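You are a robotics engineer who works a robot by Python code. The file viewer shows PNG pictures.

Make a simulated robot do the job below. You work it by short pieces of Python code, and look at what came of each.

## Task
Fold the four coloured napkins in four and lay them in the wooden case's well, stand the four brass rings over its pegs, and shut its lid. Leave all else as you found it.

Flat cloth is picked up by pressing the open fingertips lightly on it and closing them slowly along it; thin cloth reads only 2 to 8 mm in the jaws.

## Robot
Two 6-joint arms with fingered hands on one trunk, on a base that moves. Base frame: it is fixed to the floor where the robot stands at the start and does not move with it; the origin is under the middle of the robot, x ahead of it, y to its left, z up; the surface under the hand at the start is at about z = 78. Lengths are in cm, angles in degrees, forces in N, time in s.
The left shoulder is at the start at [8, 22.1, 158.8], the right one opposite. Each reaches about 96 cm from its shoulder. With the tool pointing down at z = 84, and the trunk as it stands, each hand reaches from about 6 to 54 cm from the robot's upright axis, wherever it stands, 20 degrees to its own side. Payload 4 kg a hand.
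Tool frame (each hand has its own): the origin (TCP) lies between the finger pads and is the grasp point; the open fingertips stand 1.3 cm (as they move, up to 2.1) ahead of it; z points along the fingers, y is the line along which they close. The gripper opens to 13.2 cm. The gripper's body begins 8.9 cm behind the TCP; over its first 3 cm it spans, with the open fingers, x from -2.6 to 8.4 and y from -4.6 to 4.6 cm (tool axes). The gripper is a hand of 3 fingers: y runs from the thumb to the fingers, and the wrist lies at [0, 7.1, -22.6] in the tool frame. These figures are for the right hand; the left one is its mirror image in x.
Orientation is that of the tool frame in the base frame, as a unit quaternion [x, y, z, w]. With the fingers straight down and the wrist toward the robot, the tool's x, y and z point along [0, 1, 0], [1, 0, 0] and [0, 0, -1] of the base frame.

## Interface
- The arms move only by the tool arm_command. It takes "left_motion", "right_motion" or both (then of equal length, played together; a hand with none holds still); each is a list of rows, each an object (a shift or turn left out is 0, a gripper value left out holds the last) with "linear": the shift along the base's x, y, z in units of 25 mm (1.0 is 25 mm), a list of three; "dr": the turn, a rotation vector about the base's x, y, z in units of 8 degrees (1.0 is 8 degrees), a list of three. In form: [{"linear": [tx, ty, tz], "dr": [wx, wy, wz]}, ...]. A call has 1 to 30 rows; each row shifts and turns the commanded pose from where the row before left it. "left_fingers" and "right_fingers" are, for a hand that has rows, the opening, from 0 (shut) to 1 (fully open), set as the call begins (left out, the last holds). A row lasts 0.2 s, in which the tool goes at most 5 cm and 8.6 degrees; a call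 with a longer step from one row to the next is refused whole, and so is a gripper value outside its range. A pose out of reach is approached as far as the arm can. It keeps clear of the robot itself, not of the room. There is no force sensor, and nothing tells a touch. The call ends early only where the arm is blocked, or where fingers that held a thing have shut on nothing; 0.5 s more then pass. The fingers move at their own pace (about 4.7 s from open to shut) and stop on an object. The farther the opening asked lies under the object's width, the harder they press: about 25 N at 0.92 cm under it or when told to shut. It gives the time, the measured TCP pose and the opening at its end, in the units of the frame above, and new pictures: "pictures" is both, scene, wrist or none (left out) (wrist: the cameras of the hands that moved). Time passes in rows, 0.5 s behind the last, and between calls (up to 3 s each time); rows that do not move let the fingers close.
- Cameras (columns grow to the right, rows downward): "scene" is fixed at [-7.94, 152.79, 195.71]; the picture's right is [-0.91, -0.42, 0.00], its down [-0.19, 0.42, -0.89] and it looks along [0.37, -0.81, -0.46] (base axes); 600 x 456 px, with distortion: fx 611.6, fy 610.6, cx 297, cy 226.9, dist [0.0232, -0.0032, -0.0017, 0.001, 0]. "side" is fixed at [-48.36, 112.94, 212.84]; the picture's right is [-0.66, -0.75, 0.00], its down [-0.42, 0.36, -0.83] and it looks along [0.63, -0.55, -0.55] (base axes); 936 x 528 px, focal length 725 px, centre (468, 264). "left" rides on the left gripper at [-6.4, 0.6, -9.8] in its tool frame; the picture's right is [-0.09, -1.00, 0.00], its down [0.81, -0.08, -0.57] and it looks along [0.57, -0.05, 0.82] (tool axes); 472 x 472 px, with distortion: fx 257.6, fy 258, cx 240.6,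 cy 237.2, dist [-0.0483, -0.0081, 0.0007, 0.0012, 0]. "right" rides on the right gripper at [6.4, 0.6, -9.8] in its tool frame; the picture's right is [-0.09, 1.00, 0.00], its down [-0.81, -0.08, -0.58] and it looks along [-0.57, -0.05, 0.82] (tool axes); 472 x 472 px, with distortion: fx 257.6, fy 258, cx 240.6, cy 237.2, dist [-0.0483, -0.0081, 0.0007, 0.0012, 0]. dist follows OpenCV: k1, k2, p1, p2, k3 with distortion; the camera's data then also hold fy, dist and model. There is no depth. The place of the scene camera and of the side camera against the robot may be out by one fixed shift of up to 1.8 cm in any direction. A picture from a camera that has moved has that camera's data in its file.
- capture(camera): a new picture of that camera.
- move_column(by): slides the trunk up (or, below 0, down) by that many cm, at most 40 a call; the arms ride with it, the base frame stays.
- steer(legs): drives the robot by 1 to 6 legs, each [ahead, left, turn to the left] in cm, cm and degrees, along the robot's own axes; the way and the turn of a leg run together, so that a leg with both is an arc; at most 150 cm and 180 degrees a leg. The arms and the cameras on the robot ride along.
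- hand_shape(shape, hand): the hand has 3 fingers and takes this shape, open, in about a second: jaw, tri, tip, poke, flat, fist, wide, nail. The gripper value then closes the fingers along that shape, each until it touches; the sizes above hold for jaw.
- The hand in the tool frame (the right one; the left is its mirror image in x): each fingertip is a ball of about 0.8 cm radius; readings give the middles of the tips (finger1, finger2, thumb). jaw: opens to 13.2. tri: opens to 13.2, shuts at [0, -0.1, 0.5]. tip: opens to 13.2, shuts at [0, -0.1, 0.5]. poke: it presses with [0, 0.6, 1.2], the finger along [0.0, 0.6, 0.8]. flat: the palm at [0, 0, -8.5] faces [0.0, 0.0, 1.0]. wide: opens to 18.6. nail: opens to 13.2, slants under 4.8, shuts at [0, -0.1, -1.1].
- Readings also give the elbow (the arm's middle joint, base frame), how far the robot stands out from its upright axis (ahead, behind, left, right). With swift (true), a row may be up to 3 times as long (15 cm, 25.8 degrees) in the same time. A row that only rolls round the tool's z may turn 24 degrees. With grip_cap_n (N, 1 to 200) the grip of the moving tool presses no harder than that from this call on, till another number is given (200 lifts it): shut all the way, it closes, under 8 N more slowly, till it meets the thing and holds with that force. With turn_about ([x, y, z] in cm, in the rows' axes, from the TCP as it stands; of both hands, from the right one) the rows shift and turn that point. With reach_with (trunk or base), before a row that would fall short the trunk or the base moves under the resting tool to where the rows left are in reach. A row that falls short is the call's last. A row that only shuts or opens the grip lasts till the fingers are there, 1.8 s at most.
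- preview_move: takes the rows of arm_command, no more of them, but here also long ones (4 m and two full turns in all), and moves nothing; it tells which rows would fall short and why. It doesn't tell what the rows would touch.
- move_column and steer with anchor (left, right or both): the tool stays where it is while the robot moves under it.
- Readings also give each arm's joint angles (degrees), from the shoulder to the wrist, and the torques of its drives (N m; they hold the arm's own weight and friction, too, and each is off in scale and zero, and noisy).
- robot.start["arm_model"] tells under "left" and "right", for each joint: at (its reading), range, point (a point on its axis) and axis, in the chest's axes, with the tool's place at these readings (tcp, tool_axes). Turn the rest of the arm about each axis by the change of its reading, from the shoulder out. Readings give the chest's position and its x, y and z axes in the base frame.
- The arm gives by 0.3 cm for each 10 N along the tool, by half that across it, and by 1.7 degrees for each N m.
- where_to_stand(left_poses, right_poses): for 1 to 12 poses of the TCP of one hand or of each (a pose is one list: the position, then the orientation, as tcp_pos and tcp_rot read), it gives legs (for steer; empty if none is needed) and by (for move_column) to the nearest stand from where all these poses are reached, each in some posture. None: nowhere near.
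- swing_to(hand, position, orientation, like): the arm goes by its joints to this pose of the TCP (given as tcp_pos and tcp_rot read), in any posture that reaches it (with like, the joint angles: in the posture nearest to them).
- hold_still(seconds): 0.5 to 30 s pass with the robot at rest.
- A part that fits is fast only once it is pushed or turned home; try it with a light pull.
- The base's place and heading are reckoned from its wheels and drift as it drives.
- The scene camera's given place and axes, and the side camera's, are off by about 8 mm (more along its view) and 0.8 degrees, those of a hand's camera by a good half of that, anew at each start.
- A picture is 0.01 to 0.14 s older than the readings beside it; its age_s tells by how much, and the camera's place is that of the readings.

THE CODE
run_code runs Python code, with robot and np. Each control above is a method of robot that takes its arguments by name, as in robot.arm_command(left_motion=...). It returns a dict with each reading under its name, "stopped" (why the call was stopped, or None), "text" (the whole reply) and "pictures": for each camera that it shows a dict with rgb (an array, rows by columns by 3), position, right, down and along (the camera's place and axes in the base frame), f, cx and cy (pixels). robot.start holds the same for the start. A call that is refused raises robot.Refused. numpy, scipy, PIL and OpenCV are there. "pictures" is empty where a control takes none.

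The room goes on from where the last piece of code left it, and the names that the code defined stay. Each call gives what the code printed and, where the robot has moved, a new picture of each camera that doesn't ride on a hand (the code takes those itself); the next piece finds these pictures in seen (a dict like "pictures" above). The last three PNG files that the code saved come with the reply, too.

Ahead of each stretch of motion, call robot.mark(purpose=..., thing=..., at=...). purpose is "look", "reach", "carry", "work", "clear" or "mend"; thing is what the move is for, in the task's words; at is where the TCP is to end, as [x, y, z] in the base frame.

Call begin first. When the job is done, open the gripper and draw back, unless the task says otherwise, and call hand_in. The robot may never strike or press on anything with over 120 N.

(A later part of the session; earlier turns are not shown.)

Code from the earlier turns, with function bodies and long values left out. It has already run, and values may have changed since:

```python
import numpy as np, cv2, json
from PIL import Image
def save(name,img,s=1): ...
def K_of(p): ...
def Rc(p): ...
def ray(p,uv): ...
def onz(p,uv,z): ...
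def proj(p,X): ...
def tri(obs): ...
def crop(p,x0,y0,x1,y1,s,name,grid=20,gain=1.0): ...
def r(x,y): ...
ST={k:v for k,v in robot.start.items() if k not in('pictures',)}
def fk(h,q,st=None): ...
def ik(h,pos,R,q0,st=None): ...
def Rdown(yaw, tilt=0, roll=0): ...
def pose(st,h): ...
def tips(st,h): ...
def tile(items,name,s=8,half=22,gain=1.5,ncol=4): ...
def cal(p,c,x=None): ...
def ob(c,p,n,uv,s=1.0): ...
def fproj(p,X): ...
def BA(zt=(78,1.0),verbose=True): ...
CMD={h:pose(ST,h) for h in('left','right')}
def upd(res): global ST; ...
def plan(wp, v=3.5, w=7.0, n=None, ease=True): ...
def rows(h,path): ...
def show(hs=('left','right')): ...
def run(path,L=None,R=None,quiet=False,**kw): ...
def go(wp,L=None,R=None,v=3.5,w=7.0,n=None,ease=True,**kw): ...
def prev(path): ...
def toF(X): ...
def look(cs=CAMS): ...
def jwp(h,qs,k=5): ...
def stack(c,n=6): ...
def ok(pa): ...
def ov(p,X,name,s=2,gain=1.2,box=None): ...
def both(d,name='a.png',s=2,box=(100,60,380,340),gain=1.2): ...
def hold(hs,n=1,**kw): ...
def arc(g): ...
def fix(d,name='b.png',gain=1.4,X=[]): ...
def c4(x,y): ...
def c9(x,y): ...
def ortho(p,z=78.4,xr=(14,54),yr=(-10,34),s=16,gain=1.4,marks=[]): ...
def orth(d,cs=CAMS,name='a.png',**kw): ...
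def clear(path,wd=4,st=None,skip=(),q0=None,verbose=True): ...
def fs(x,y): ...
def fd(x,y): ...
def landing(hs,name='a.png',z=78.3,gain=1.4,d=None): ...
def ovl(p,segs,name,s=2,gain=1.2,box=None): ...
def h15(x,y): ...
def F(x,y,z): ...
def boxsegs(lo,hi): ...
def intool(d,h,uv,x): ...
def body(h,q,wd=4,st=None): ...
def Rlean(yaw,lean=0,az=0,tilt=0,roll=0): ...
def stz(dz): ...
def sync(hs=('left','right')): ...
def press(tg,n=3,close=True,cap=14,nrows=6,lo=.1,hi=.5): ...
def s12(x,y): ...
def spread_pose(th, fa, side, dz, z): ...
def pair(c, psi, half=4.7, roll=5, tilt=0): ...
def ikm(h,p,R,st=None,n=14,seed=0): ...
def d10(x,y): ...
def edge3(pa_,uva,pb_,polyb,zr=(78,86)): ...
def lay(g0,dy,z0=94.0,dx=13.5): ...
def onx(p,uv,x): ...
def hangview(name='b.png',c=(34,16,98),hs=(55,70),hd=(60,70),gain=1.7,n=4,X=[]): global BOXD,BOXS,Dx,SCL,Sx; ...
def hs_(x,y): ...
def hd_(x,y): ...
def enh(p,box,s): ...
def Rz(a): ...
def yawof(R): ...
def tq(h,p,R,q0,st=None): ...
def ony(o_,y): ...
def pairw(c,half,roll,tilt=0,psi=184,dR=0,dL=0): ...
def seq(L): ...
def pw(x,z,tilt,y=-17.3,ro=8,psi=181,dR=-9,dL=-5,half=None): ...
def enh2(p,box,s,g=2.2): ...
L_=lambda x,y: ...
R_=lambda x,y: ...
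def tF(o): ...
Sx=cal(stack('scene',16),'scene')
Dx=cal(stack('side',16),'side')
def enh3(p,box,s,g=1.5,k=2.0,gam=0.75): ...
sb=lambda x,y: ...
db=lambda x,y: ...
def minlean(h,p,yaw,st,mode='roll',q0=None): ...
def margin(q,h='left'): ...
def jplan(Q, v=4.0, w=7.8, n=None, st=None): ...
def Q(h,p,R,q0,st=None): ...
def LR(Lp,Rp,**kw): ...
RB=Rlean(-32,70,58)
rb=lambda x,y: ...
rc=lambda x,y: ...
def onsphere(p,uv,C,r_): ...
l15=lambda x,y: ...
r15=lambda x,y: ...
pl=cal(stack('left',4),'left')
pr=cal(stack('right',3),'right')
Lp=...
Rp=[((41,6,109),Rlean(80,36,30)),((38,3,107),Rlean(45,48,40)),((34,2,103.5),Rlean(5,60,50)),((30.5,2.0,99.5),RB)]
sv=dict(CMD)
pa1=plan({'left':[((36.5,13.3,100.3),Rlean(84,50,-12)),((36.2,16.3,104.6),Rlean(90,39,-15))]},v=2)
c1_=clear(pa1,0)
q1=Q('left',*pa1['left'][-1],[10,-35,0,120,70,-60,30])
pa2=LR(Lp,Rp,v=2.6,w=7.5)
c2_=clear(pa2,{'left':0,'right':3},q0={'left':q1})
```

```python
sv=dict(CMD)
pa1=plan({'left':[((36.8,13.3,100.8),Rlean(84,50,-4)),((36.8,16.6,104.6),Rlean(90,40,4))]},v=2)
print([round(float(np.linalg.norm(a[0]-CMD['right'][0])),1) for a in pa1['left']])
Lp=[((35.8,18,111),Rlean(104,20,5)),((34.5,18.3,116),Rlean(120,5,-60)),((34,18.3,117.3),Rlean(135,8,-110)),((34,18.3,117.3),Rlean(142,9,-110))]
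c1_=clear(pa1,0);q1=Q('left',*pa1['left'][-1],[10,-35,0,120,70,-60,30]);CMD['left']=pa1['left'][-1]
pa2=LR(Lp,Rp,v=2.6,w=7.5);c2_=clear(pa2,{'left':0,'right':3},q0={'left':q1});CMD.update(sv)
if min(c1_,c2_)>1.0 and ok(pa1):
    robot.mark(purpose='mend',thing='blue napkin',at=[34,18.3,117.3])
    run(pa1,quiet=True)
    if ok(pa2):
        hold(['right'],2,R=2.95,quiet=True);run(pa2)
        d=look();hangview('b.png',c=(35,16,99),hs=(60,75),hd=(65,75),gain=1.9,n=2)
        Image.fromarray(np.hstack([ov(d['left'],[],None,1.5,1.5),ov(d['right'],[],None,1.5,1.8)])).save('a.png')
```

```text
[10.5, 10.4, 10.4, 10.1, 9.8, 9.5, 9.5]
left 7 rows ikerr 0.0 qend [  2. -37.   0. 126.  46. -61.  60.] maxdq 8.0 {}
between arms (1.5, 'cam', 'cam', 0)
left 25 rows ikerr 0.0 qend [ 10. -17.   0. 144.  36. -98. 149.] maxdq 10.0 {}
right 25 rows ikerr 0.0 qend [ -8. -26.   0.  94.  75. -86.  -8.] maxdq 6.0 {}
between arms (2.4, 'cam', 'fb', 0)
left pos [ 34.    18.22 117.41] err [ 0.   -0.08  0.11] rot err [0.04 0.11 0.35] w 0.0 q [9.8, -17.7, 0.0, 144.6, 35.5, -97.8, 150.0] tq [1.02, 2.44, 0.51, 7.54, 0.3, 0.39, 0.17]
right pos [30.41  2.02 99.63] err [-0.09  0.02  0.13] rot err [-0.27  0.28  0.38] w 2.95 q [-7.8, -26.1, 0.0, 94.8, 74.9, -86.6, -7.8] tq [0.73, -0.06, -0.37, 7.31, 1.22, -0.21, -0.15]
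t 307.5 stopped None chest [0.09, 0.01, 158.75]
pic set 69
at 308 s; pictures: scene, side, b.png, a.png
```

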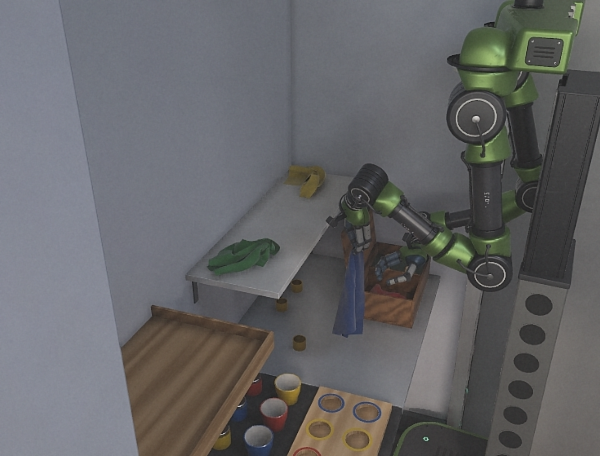

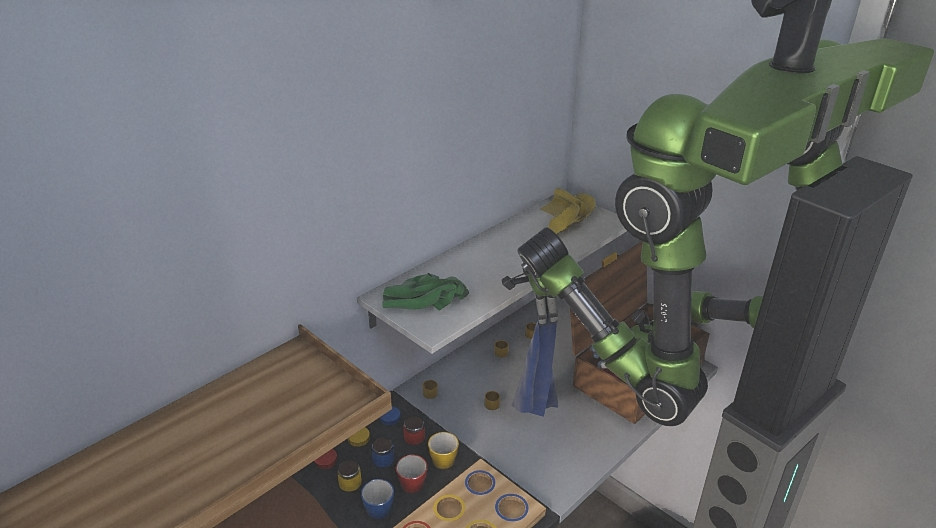

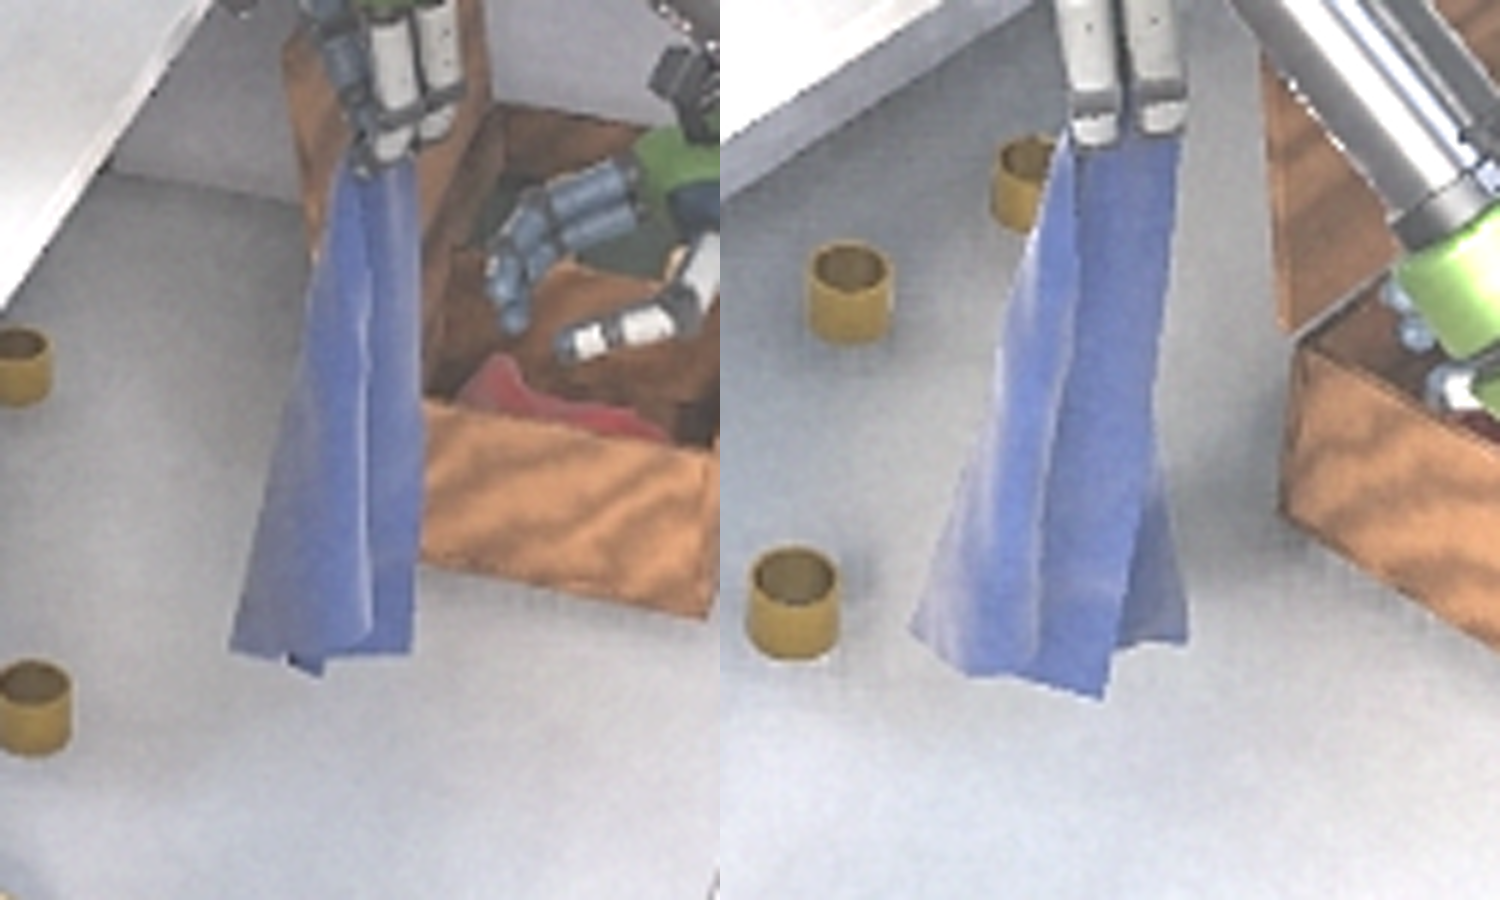

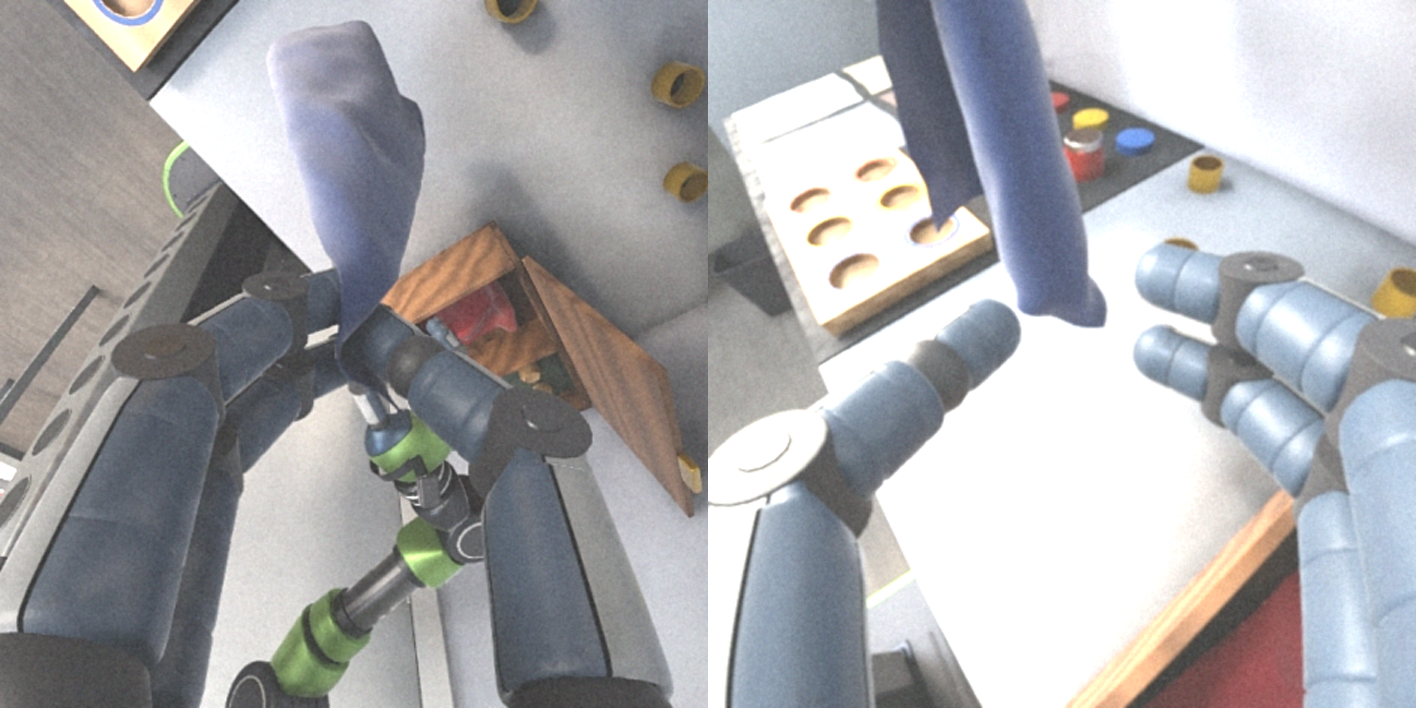

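```python
pl=cal(stack('left',6),'left');pr=cal(stack('right',6),'right');hangview('b.png',c=(35,16,99),hs=(45,75),hd=(45,75),gain=1.9,n=10)
A=enh3(Sx,(325,235,380,345),8,1.9);B=enh3(Dx,(505,315,570,425),8,1.9);C=enh3(pr,(100,0,290,240),3.667,1.6)
Image.fromarray(np.hstack([A,B,C[:880]])).save('b.png')
Image.fromarray(enh3(pl,(160,0,320,280),3.5,1.3)).save('a.png')
```

```text
at 308 s; pictures: b.png, a.png
```

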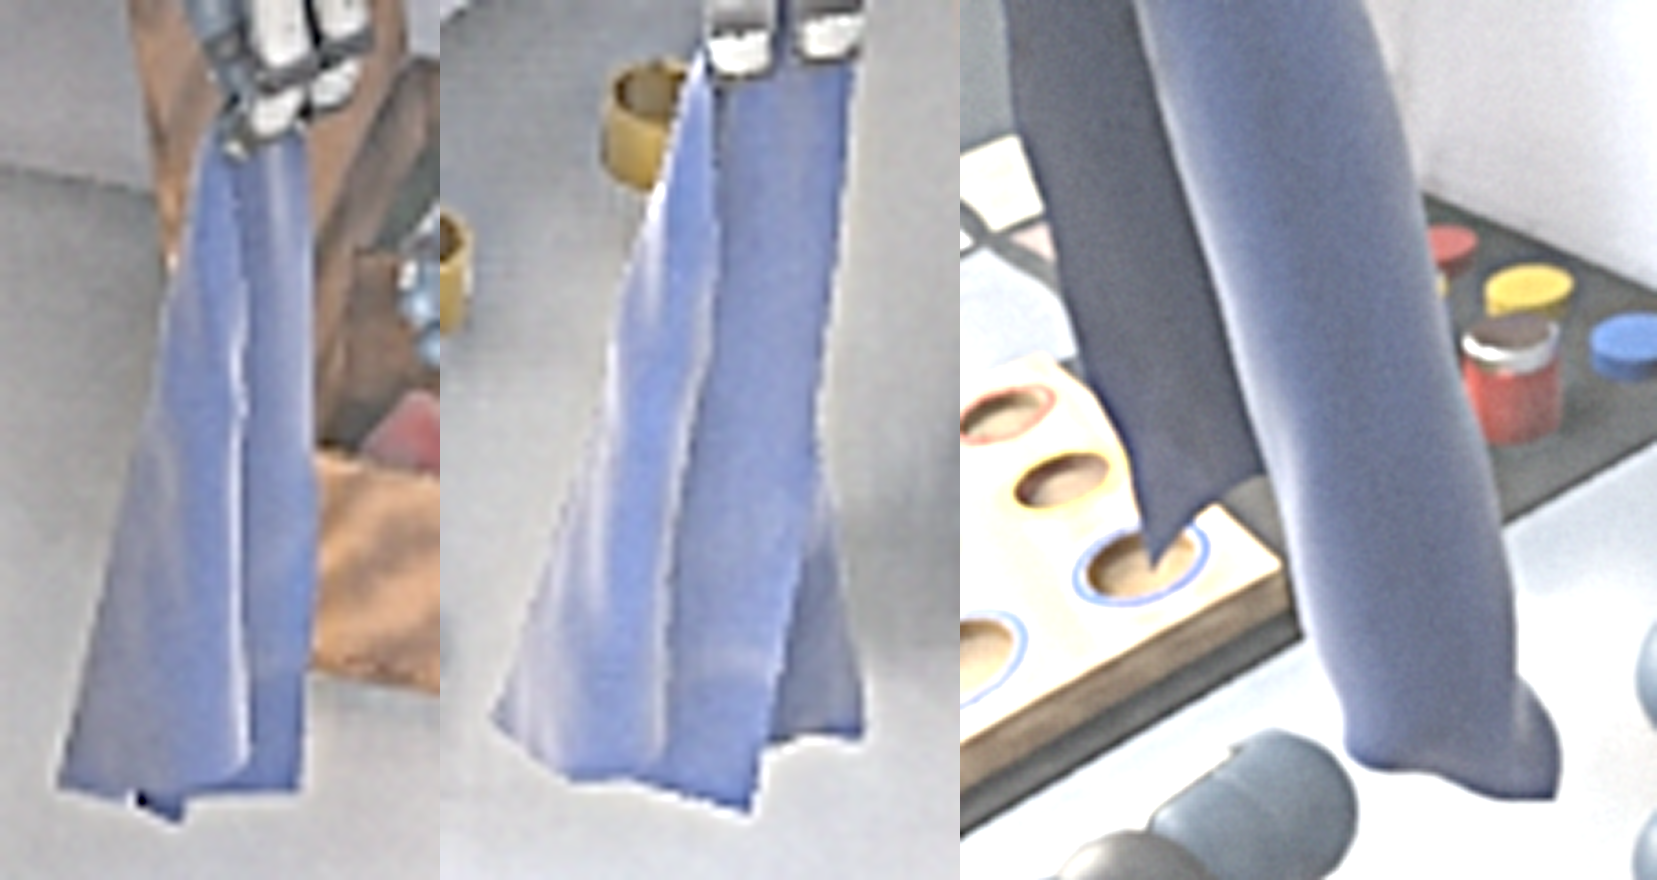

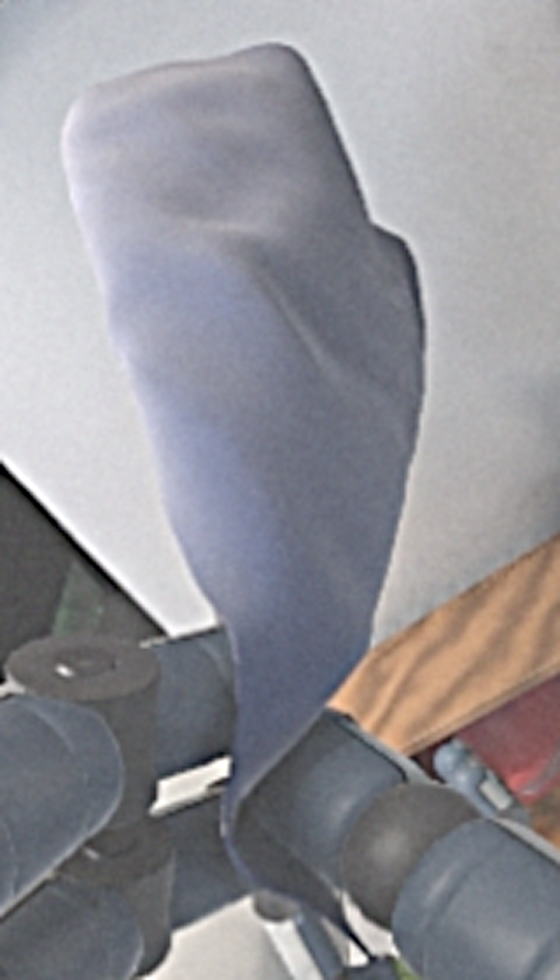

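```python
sA=lambda x,y:(Sx,(325+x/8-.5,235+y/8-.5));dA=lambda x,y:(Dx,(505+(x-440)/8-.5,315+y/8-.5));rA=lambda x,y:(pr,(100+(x-960)/3.667-.5,y/3.667-.5))
cX,e=tri([sA(302,793),dA(753,813),rA(1153,568)]);TL=tips(ST,'left').mean(0);print(cX,e,np.linalg.norm(cX-TL))
print('edge pts',[onz(*rA(1200,515),z).round(1) for z in (cX[2],cX[2]-.5)],[onz(*rA(1262,478),z).round(1) for z in (cX[2],cX[2]-1)],onz(*sA(190,797),cX[2]-.7),onz(*dA(640,782),cX[2]-.7))
print('tube',tri([dA(863,738),rA(1350,755)]),tri([sA(180,822),rA(1553,797)]))
qL0=ST['left_joint angles'];qR0=[-10,-26,0,95,75,-85,-7]
seqs=[('spread',(43.9,5.9,107.3),Rlean(94,35,25),(21.9,4.4,107.3),Rlean(-80,22,70)),('touch',(43.9,4.6,104.2),Rlean(94,35,25),(21.8,3.1,104.2),Rlean(-80,22,70)),('p1',(43.5,19.4,89.7),Rlean(94,30,35),(21.4,17.9,89.8),Rlean(-80,22,80)),('end',(45,8.4,80.6),Rlean(94,26,55),(22.9,6.2,80.6),Rlean(-86,22,85))]
for nm,a,Ra,b,Rb in seqs:
    qL0=Q('left',a,Ra,qL0);qR0=Q('right',b,Rb,[-60,-20,0,110,30,-90,120]);print(nm,qL0.round(0),qR0.round(0))
    clear({'left':[(np.array(a,float),Ra)],'right':[(np.array(b,float),Rb)]},0,q0={'left':qL0,'right':qR0})
```

```text
[30.62 20.26 91.74] [0.04, 0.04, 0.02] 25.410069234736536
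edge pts [array([32.6, 21.7, 91.7]), array([32.8, 22.5, 91.2])] [array([34.9, 22.1, 91.7]), array([35.3, 23.7, 90.7])] [34.37 21.26 91.04] [34.09 21.3  91.04]
tube (array([32.46, 13.32, 88.94]), [0.01, 0.01]) (array([38.02, 12.65, 83.05]), [0.48, 0.48])
spread [-32. -15.   0. 121.   7. -66. 114.] [-44. -33.   0. 130.  48. -59. 109.]
left 1 rows ikerr 0.0 qend [-32. -15.   0. 121.   7. -66. 114.] maxdq 0.0 {'shelf': (4.0, 'f2', 0)}
right 1 rows ikerr 0.0 qend [-44. -33.   0. 130.  48. -59. 109.] maxdq 0.0 {}
between arms (3.0, 'flange', 'cam', 0)
touch [-34. -15.   0. 115.   6. -60. 116.] [-41. -34.   0. 126.  52. -58. 102.]
left 1 rows ikerr 0.0 qend [-34. -15.   0. 115.   6. -60. 116.] maxdq 0.0 {'shelf': (3.6, 'cam', 0), 'lid_hi': (3.5, 'tb', 0)}
right 1 rows ikerr 0.0 qend [-41. -34.   0. 126.  52. -58. 102.] maxdq 0.0 {}
between arms (3.1, 'flange', 'cam', 0)
p1 [ -5. -17.   0.  95.  26. -54.  79.] [-62. -11.   0.  85.  61. -33.  98.]
left 1 rows ikerr 0.0 qend [ -5. -17.   0.  95.  26. -54.  79.] maxdq 0.0 {}
right 1 rows ikerr 0.0 qend [-62. -11.   0.  85.  61. -33.  98.] maxdq 0.0 {}
between arms (4.3, 'flange', 'cam', 0)
end [-26.   2.   0.  63.  15. -43. 105.] [-42. -15.   0.  70.  85. -42.  64.]
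left 1 rows ikerr 0.0 qend [-26.   2.   0.  63.  15. -43. 105.] maxdq 0.0 {'lid_lo': (3.5, 'flange', 0)}
right 1 rows ikerr 0.0 qend [-42. -15.   0.  70.  85. -42.  64.] maxdq 0.0 {'wallL': (2.5, 'flange', 0), 'wallN': (2.5, 'flange', 0)}
between arms (6.5, 'flange', 'cam', 0)
at 308 s; pictures: none, as the robot has not moved
```

```python
RB3=Rlean(-62,66,28)
Pp=np.array([32.5,21.0,93.7]);Tf=Pp-.5*RB3[:,2];print(Tf)
pa=plan({'right':[((27,9,98),Rlean(-50,68,40)),(Tf-RB3[:,2]*5+[-.3,.3,-.5],RB3)]},v=2.2)
c_=clear(pa,3);print(clear({'right':[(Tf,RB3)]},3))
if c_>1 and ok(pa):
    robot.mark(purpose='mend',thing='blue napkin',at=[float(x) for x in Tf])
    run(pa)
    pR1=cal(stack('right',6),'right')
    ov(pR1,[cX,Pp],'a.png',3,1.7,(110,20,400,330))
```

```text
[32.1  20.79 93.9 ]
right 11 rows ikerr 2.15 qend [-73. -14.   0.  82. 164.  -2. -57.] maxdq 34.0 {}
between arms (11.5, 'f1', 'cam', 10)
right 1 rows ikerr 0.59 qend [-70.  -7.   0.  72. 164.  -7. -58.] maxdq 89.0 {}
between arms (11.3, 'f1', 'cam', 0)
-0.5859382626561288
at 308 s; pictures: none, as the robot has not moved
```

```python
for az in (15,25,35,45):
    print(az,[tq('right',(32,20.8,93.9),Rlean(az-90,le,az),[-50,-15,0,80,70,-50,20]) for le in (40,50,60,70)])
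```

```text
15 [([-70.0, -3.0, 0.0, 83.0, -4.0, -26.0, 132.0], np.float64(0.0)), ([-74.0, -4.0, 0.0, 79.0, -34.0, -18.0, 156.0], np.float64(0.0)), ([-77.0, -4.0, 0.0, 72.0, 98.0, 17.0, 19.0], np.float64(0.0)), ([-80.0, -1.0, 0.0, 63.0, 63.0, 25.0, 49.0], np.float64(0.0))]
25 [([-65.0, -5.0, 0.0, 84.0, 22.0, -28.0, 101.0], np.float64(0.0)), ([-69.0, -7.0, 0.0, 81.0, 14.0, -15.0, 103.0], np.float64(0.0)), ([-72.0, -7.0, 0.0, 76.0, 121.0, 3.0, -10.0], np.float64(0.0)), ([-74.0, -5.0, 0.0, 67.0, 29.0, 15.0, 77.0], np.float64(0.0))]
35 [([-61.0, -5.0, 0.0, 85.0, 39.0, -35.0, 77.0], np.float64(0.0)), ([-63.0, -8.0, 0.0, 82.0, 49.0, -23.0, 62.0], np.float64(0.0)), ([-65.0, -8.0, 0.0, 77.0, 82.0, -13.0, 23.0], np.float64(0.0)), ([-67.0, -7.0, 0.0, 69.0, 142.0, -16.0, -42.0], np.float64(0.0))]
45 [([-56.0, -5.0, 0.0, 84.0, 49.0, -46.0, 61.0], np.float64(0.0)), ([-57.0, -8.0, 0.0, 82.0, 60.0, -36.0, 44.0], np.float64(0.0)), ([-58.0, -9.0, 0.0, 77.0, 82.0, -29.0, 17.0], np.float64(0.0)), ([-58.0, -8.0, 0.0, 70.0, 110.0, -29.0, -18.0], np.float64(0.0))]
at 308 s; pictures: none, as the robot has not moved
```

```python
RB3=Rlean(-49,57,41)
Tf=Pp-.5*RB3[:,2];print(Tf)
pa=plan({'right':[((27.3,9.5,98.5),Rlean(-42,62,48)),(Tf+[-4.8,-2.6,1.5],RB3)]},v=2.2)
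c_=clear(pa,3)
if c_>1 and ok(pa):
    robot.mark(purpose='mend',thing='blue napkin',at=[float(x) for x in Tf])
    run(pa)
    pR1=cal(stack('right',6),'right')
    ov(pR1,[cX,Pp],'a.png',3,1.7,(110,20,400,330))
```

```text
[32.18 20.72 93.97]
right 10 rows ikerr 0.0 qend [-66. -16.   0.  89.  65. -20.  40.] maxdq 12.0 {}
between arms (11.0, 'f1', 'cam', 8)
right pos [27.33 18.19 95.63] err [-0.05  0.07  0.16] rot err [-0.09 -0.    0.41] w 2.95 q [-66.5, -16.6, 0.0, 89.4, 64.6, -20.1, 40.9] tq [1.25, 2.69, -0.47, 8.97, 0.25, 0.26, -0.14]
t 310.6 stopped None chest [0.11, 0.04, 158.75]
at 311 s; pictures: scene, side, a.png
```

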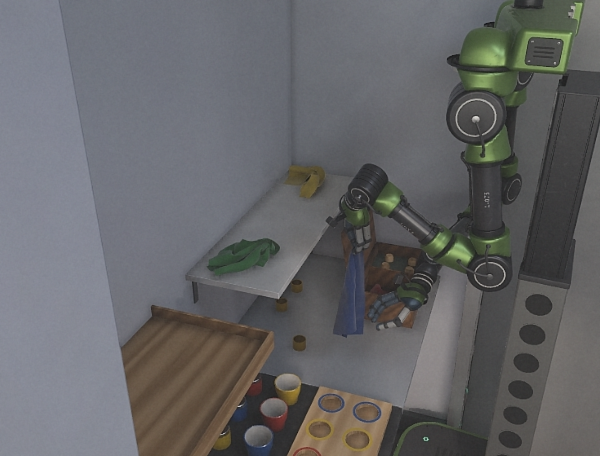

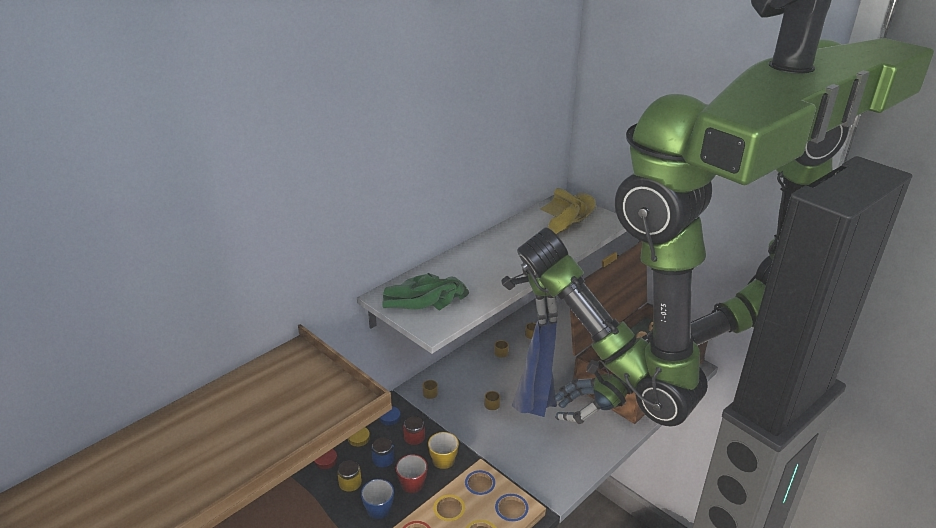

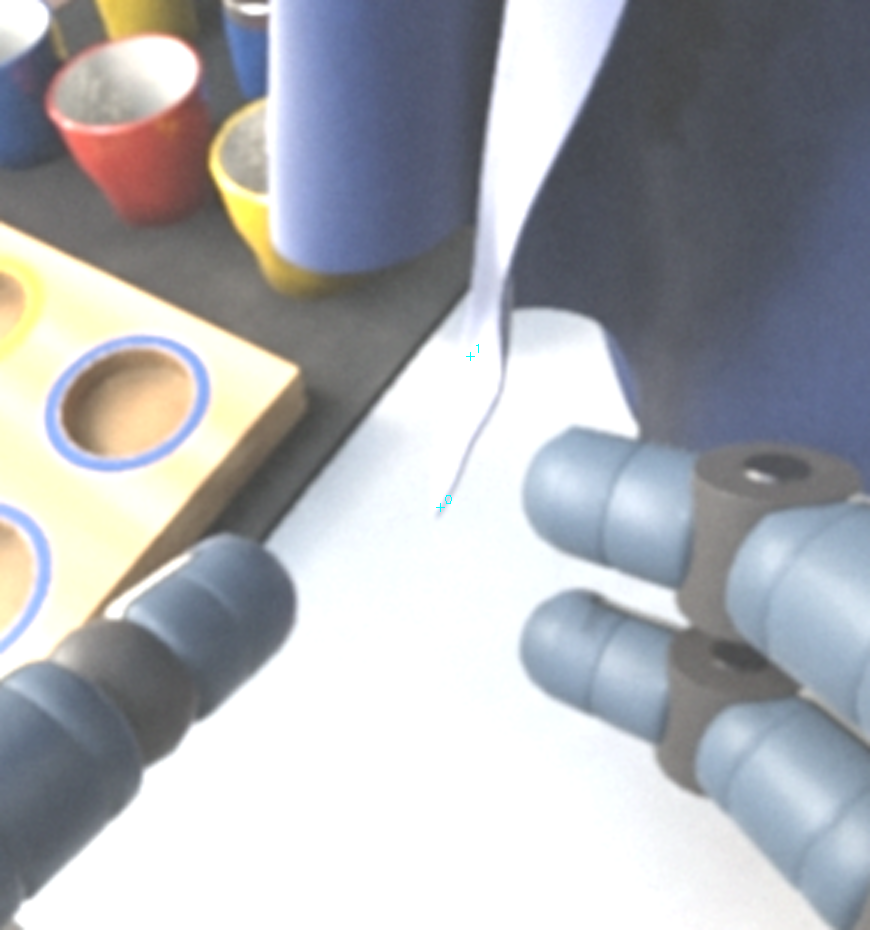

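```python
pa=plan({'right':[(Tf+[-2.2,-1.2,.5],RB3),(Tf+[0,-.1,-.1],RB3)]},v=1.4)
if clear(pa,3)>1 and ok(pa):
    run(pa)
    pR2=cal(stack('right',4),'right')
    ov(pR2,[cX,Pp],'a.png',3,1.5,(110,60,400,370))
    hangview('b.png',c=(33,18,95),hs=(40,45),hd=(45,45),gain=1.9,n=3)
```

```text
right 6 rows ikerr 0.0 qend [-60.  -9.   0.  79.  73. -25.  30.] maxdq 3.0 {}
between arms (10.1, 'f1', 'cam', 5)
right pos [32.11 20.77 94.  ] err [-0.07  0.15  0.13] rot err [-0.1   0.16  0.54] w 2.95 q [-59.8, -9.1, 0.0, 80.0, 72.3, -25.4, 30.3] tq [1.33, 4.66, -0.64, 8.46, 0.29, 0.14, -0.16]
t 312.3 stopped None chest [0.15, 0.09, 158.75]
at 313 s; pictures: scene, side, a.png, b.png
```

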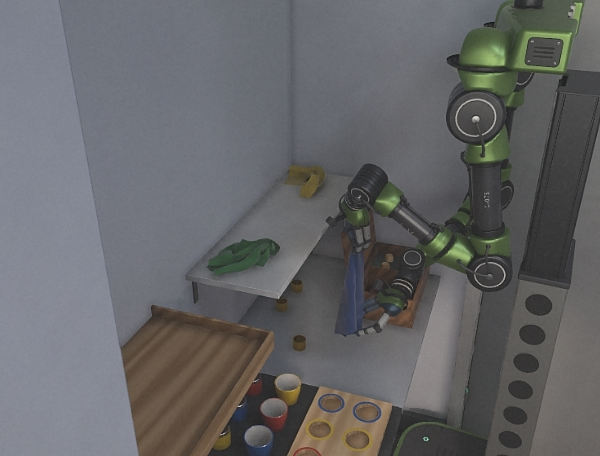

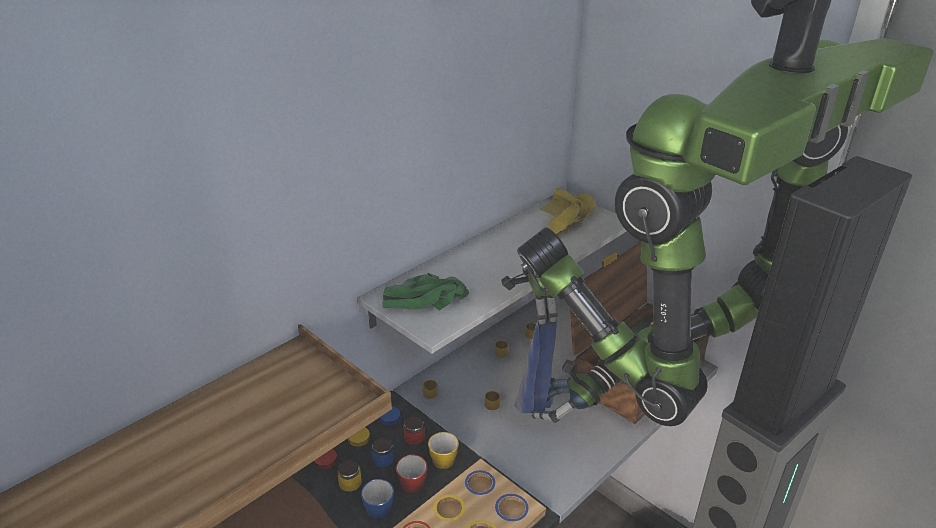

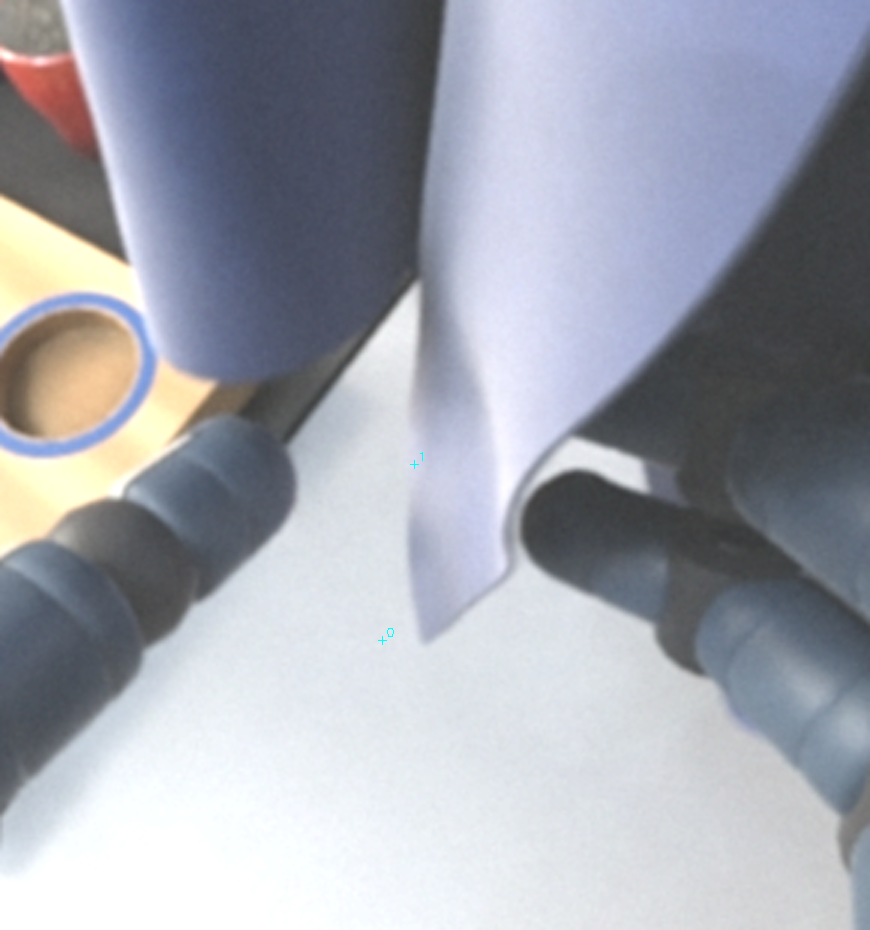

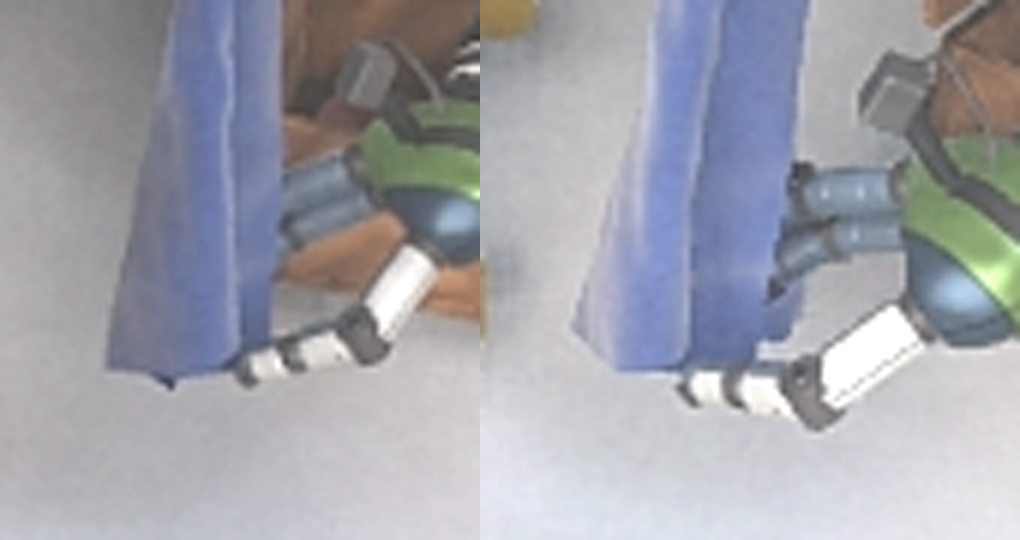

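```python
hold(['right'],6,R=0,grip_cap_n=14);print(ST['right_fingertips'])
pR4=cal(stack('right',4),'right');ov(pR4,[],'a.png',3,1.5,(110,60,400,370))
print('span',np.linalg.norm(tips(ST,'right').mean(0)-tips(ST,'left').mean(0)))
Lp=[((37.5,15,116.8),Rlean(130,8,-50)),((41,11,114.5),Rlean(116,16,5)),((43.2,7.8,111),Rlean(104,27,20)),((43.9,5.9,107.5),Rlean(94,35,25))]
Rp=[((26.5,16,97.3),Rlean(-54,50,52)),((23.3,11.3,101),Rlean(-62,40,62)),((22,7.2,104.6),Rlean(-72,30,68)),((21.8,4.4,107.5),Rlean(-80,22,72))]
pa=LR(Lp,Rp,v=2.0,w=6.5)
print([round(float(np.linalg.norm(a[0]-b[0])),1) for a,b in zip(pa['left'],pa['right'])])
c_=clear(pa,0);print(c_,ok(pa))
```

```text
right pos [32.1  20.74 94.  ] err [-0.08  0.12  0.13] rot err [-0.1   0.16  0.54] w 0.0 q [-59.8, -9.1, 0.0, 80.1, 72.2, -25.4, 30.4] tq [0.95, 4.43, -0.37, 8.51, 0.38, 0.17, -0.14]
t 315.9 stopped None chest [0.13, 0.07, 158.75]
[[1.19, 0.56, 0.59], [-1.19, 0.6, 0.67], [0.04, -0.56, 0.5]]
span 23.342241172096326
[23.4, 23.1, 22.7, 22.5, 22.4, 22.4, 22.3, 22.3, 22.3, 22.2, 22.2, 22.1, 22.1, 22.1, 22.2]
left 15 rows ikerr 0.0 qend [-32. -15.   0. 121.   7. -66. 114.] maxdq 4.0 {'shelf': (3.3, 'f2', 12)}
right 15 rows ikerr 0.0 qend [-43. -33.   0. 130.  49. -60. 109.] maxdq 9.0 {}
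between arms (3.0, 'flange', 'cam', 14)
3.0 True
at 316 s; pictures: scene, side, a.png
```

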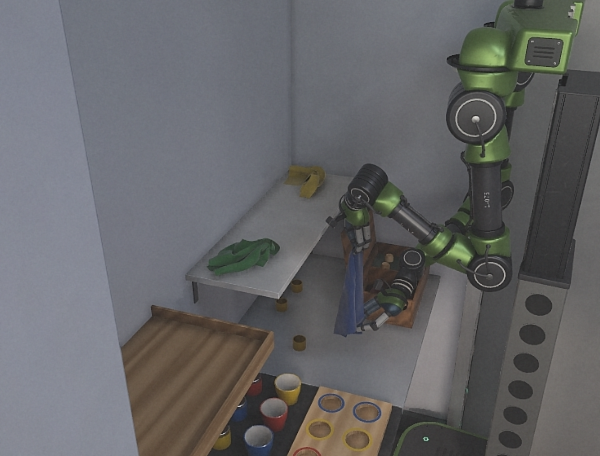

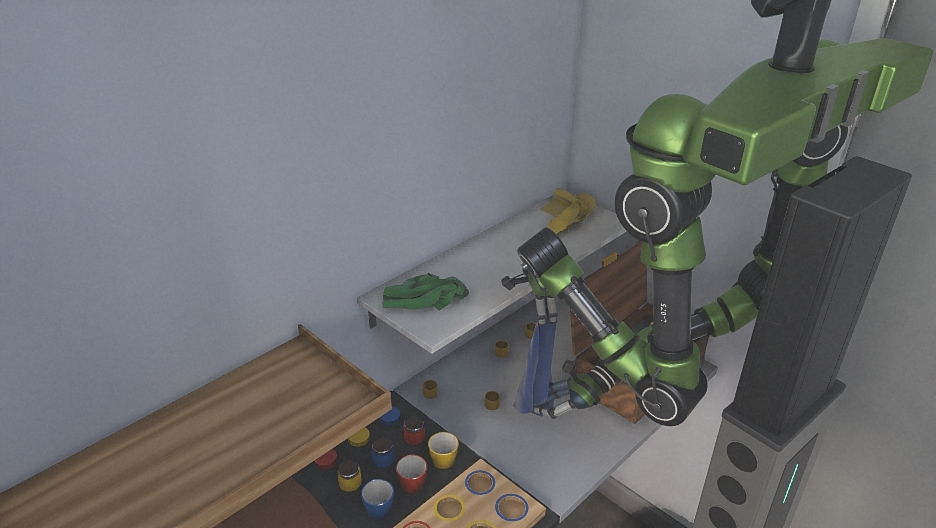

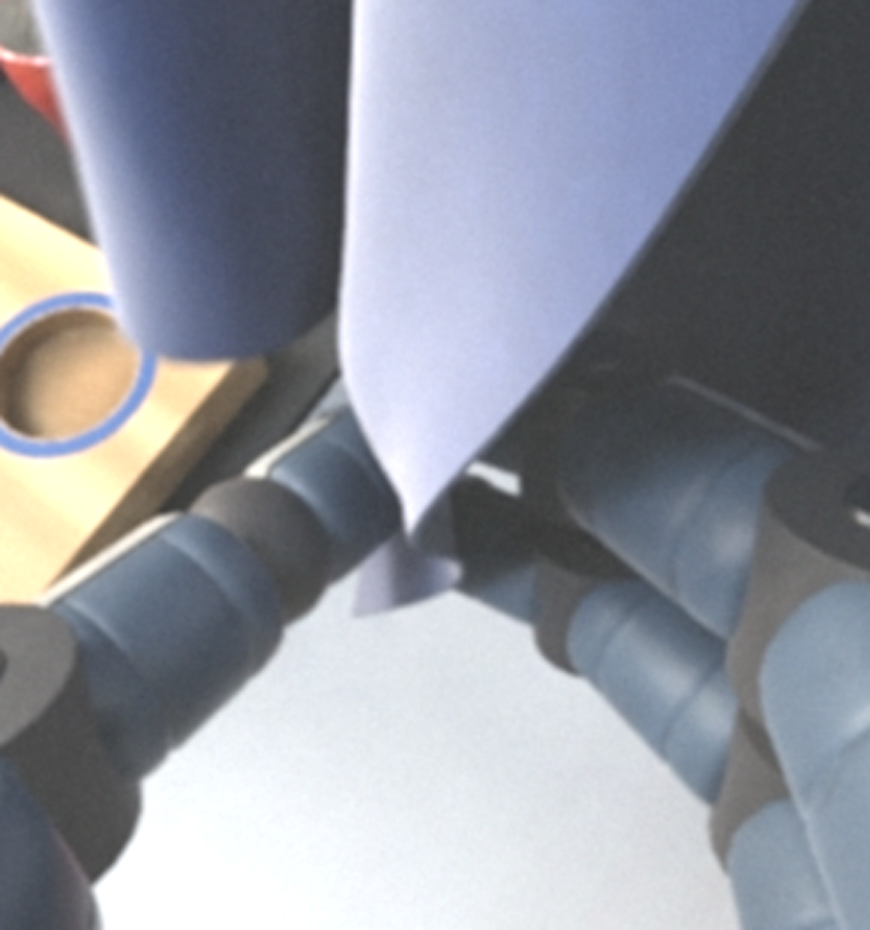

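```python
robot.mark(purpose='mend',thing='blue napkin',at=[21.8,4.4,107.5])
run(pa)
d=look();hangview('b.png',c=(33,6,96),hs=(60,70),hd=(65,70),n=2)
Image.fromarray(np.hstack([ov(d['left'],[],None,1.5,1.4),ov(d['right'],[],None,1.5,1.4)])).save('a.png')
```

```text
left pos [ 43.71   5.72 107.6 ] err [-0.19 -0.18  0.1 ] rot err [0.08 0.05 0.36] w 0.0 q [-33.2, -15.5, 0.0, 121.9, 6.2, -66.3, 115.3] tq [1.08, 6.39, 0.86, 9.0, -1.03, 1.52, -0.39]
right pos [ 21.86   4.41 107.67] err [0.06 0.01 0.17] rot err [ 0.29 -0.02 -0.04] w 0.0 q [-43.4, -32.8, 0.0, 130.8, 49.1, -60.1, 108.9] tq [-0.02, -2.57, -0.36, 9.24, 1.52, -0.58, 0.57]
t 319.9 stopped None chest [0.09, -0.03, 158.75]
pic set 70
at 321 s; pictures: scene, side, b.png, a.png
```

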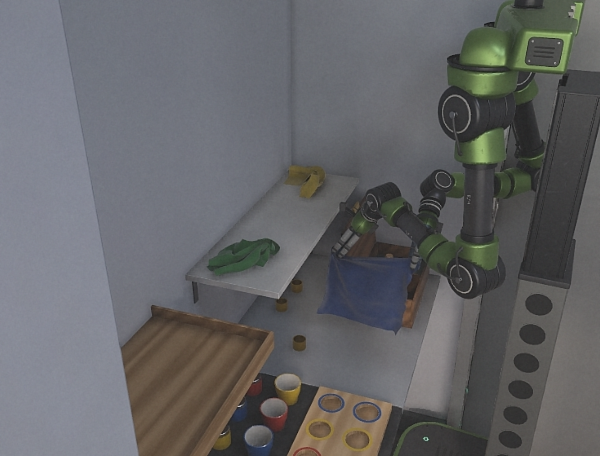

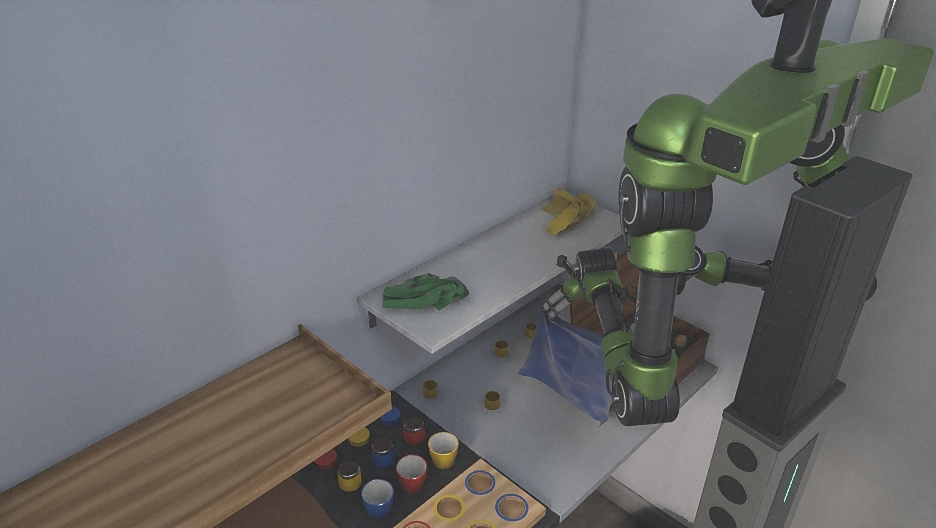

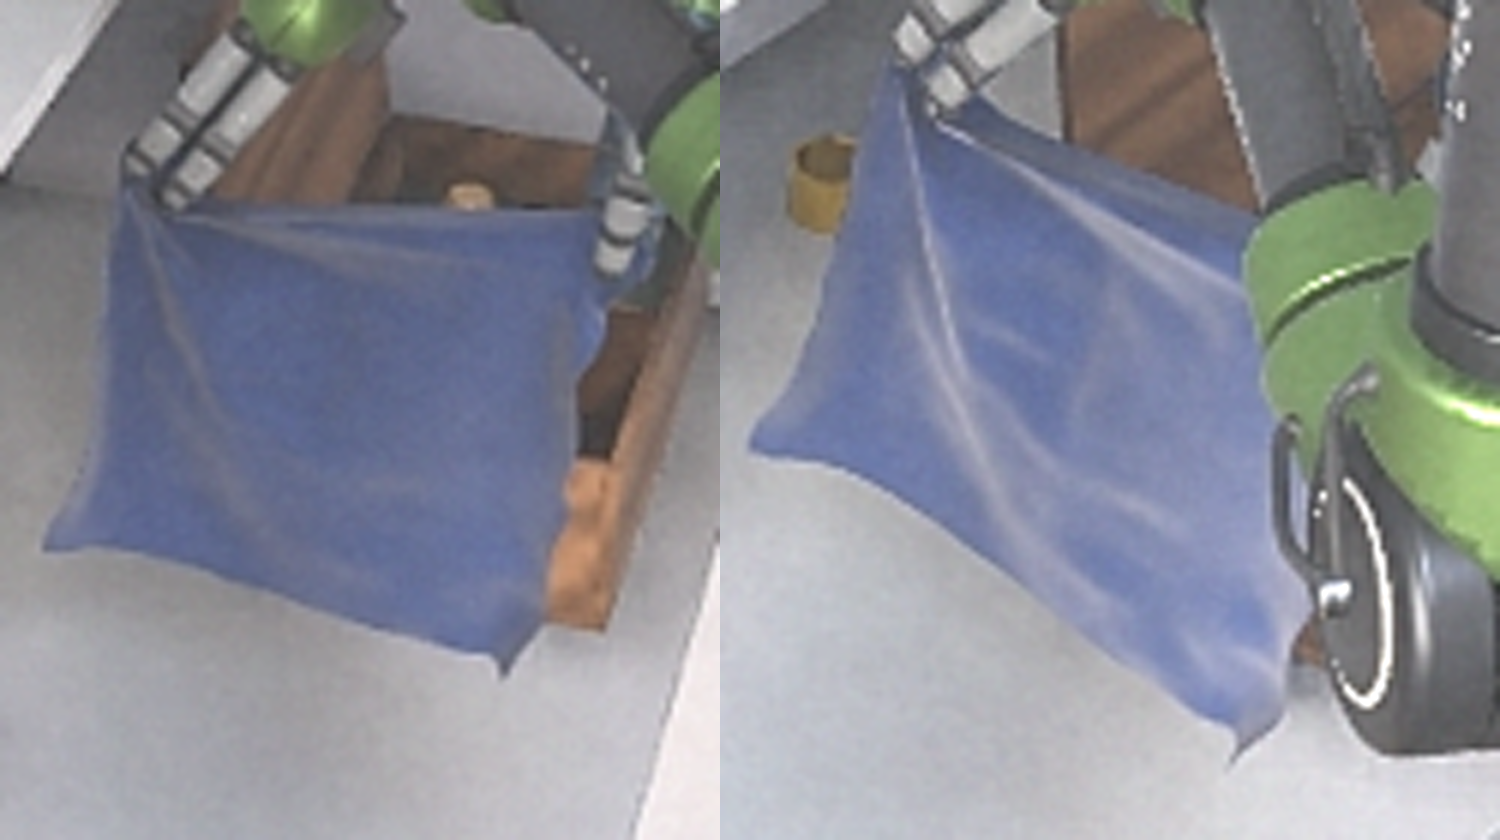

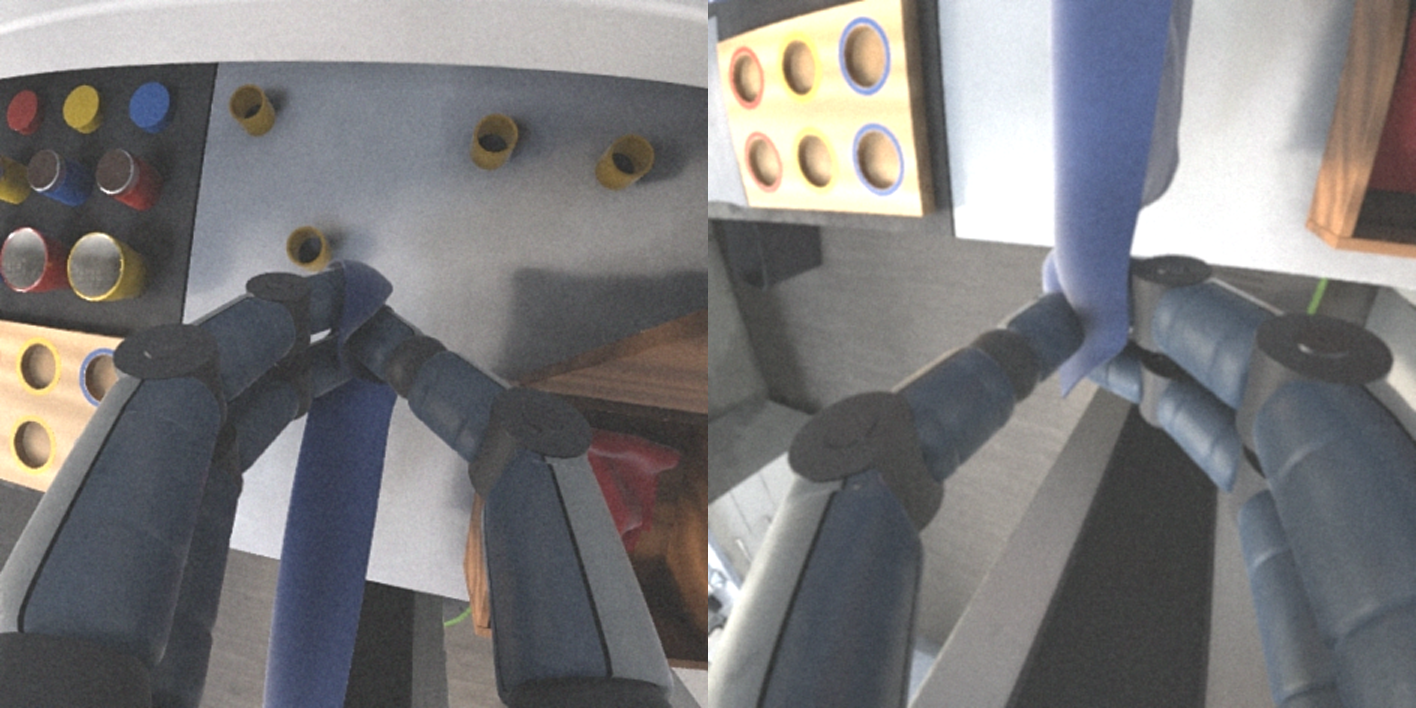

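```python
pa=LR([((42.4,5.8,106.6),Rlean(94,20,40))],[((21.4,4.4,106.8),Rlean(-84,22,80))],v=1,w=5)
if clear(pa,0)>1 and ok(pa):
    run(pa);upd(robot.hold_still(seconds=1))
    d=look();hangview('b.png',c=(33,6,96),hs=(60,70),hd=(65,70),n=3)
```

```text
left 5 rows ikerr 0.0 qend [-27.  -9.   0. 119.  17. -83. 117.] maxdq 4.0 {'shelf': (3.5, 'cam', 4)}
right 5 rows ikerr 0.0 qend [-42. -32.   0. 129.  51. -59. 112.] maxdq 1.0 {}
between arms (3.4, 'flange', 'cam', 0)
left pos [ 42.39   5.68 106.7 ] err [-0.01 -0.12  0.1 ] rot err [-0.04 -0.18  0.4 ] w 0.0 q [-27.6, -9.2, 0.0, 119.3, 16.4, -82.5, 118.1] tq [1.28, 6.6, 0.22, 8.73, -0.02, 0.48, 0.09]
right pos [ 21.34   4.46 106.93] err [-0.06  0.06  0.13] rot err [0.33 0.33 0.15] w 0.0 q [-42.3, -32.9, 0.0, 129.3, 51.5, -59.0, 111.5] tq [0.85, -1.13, -0.65, 9.0, 0.78, 0.37, -0.05]
t 322.9 stopped None chest [0.11, -0.05, 158.75]
pic set 71
at 324 s; pictures: scene, side, b.png
```

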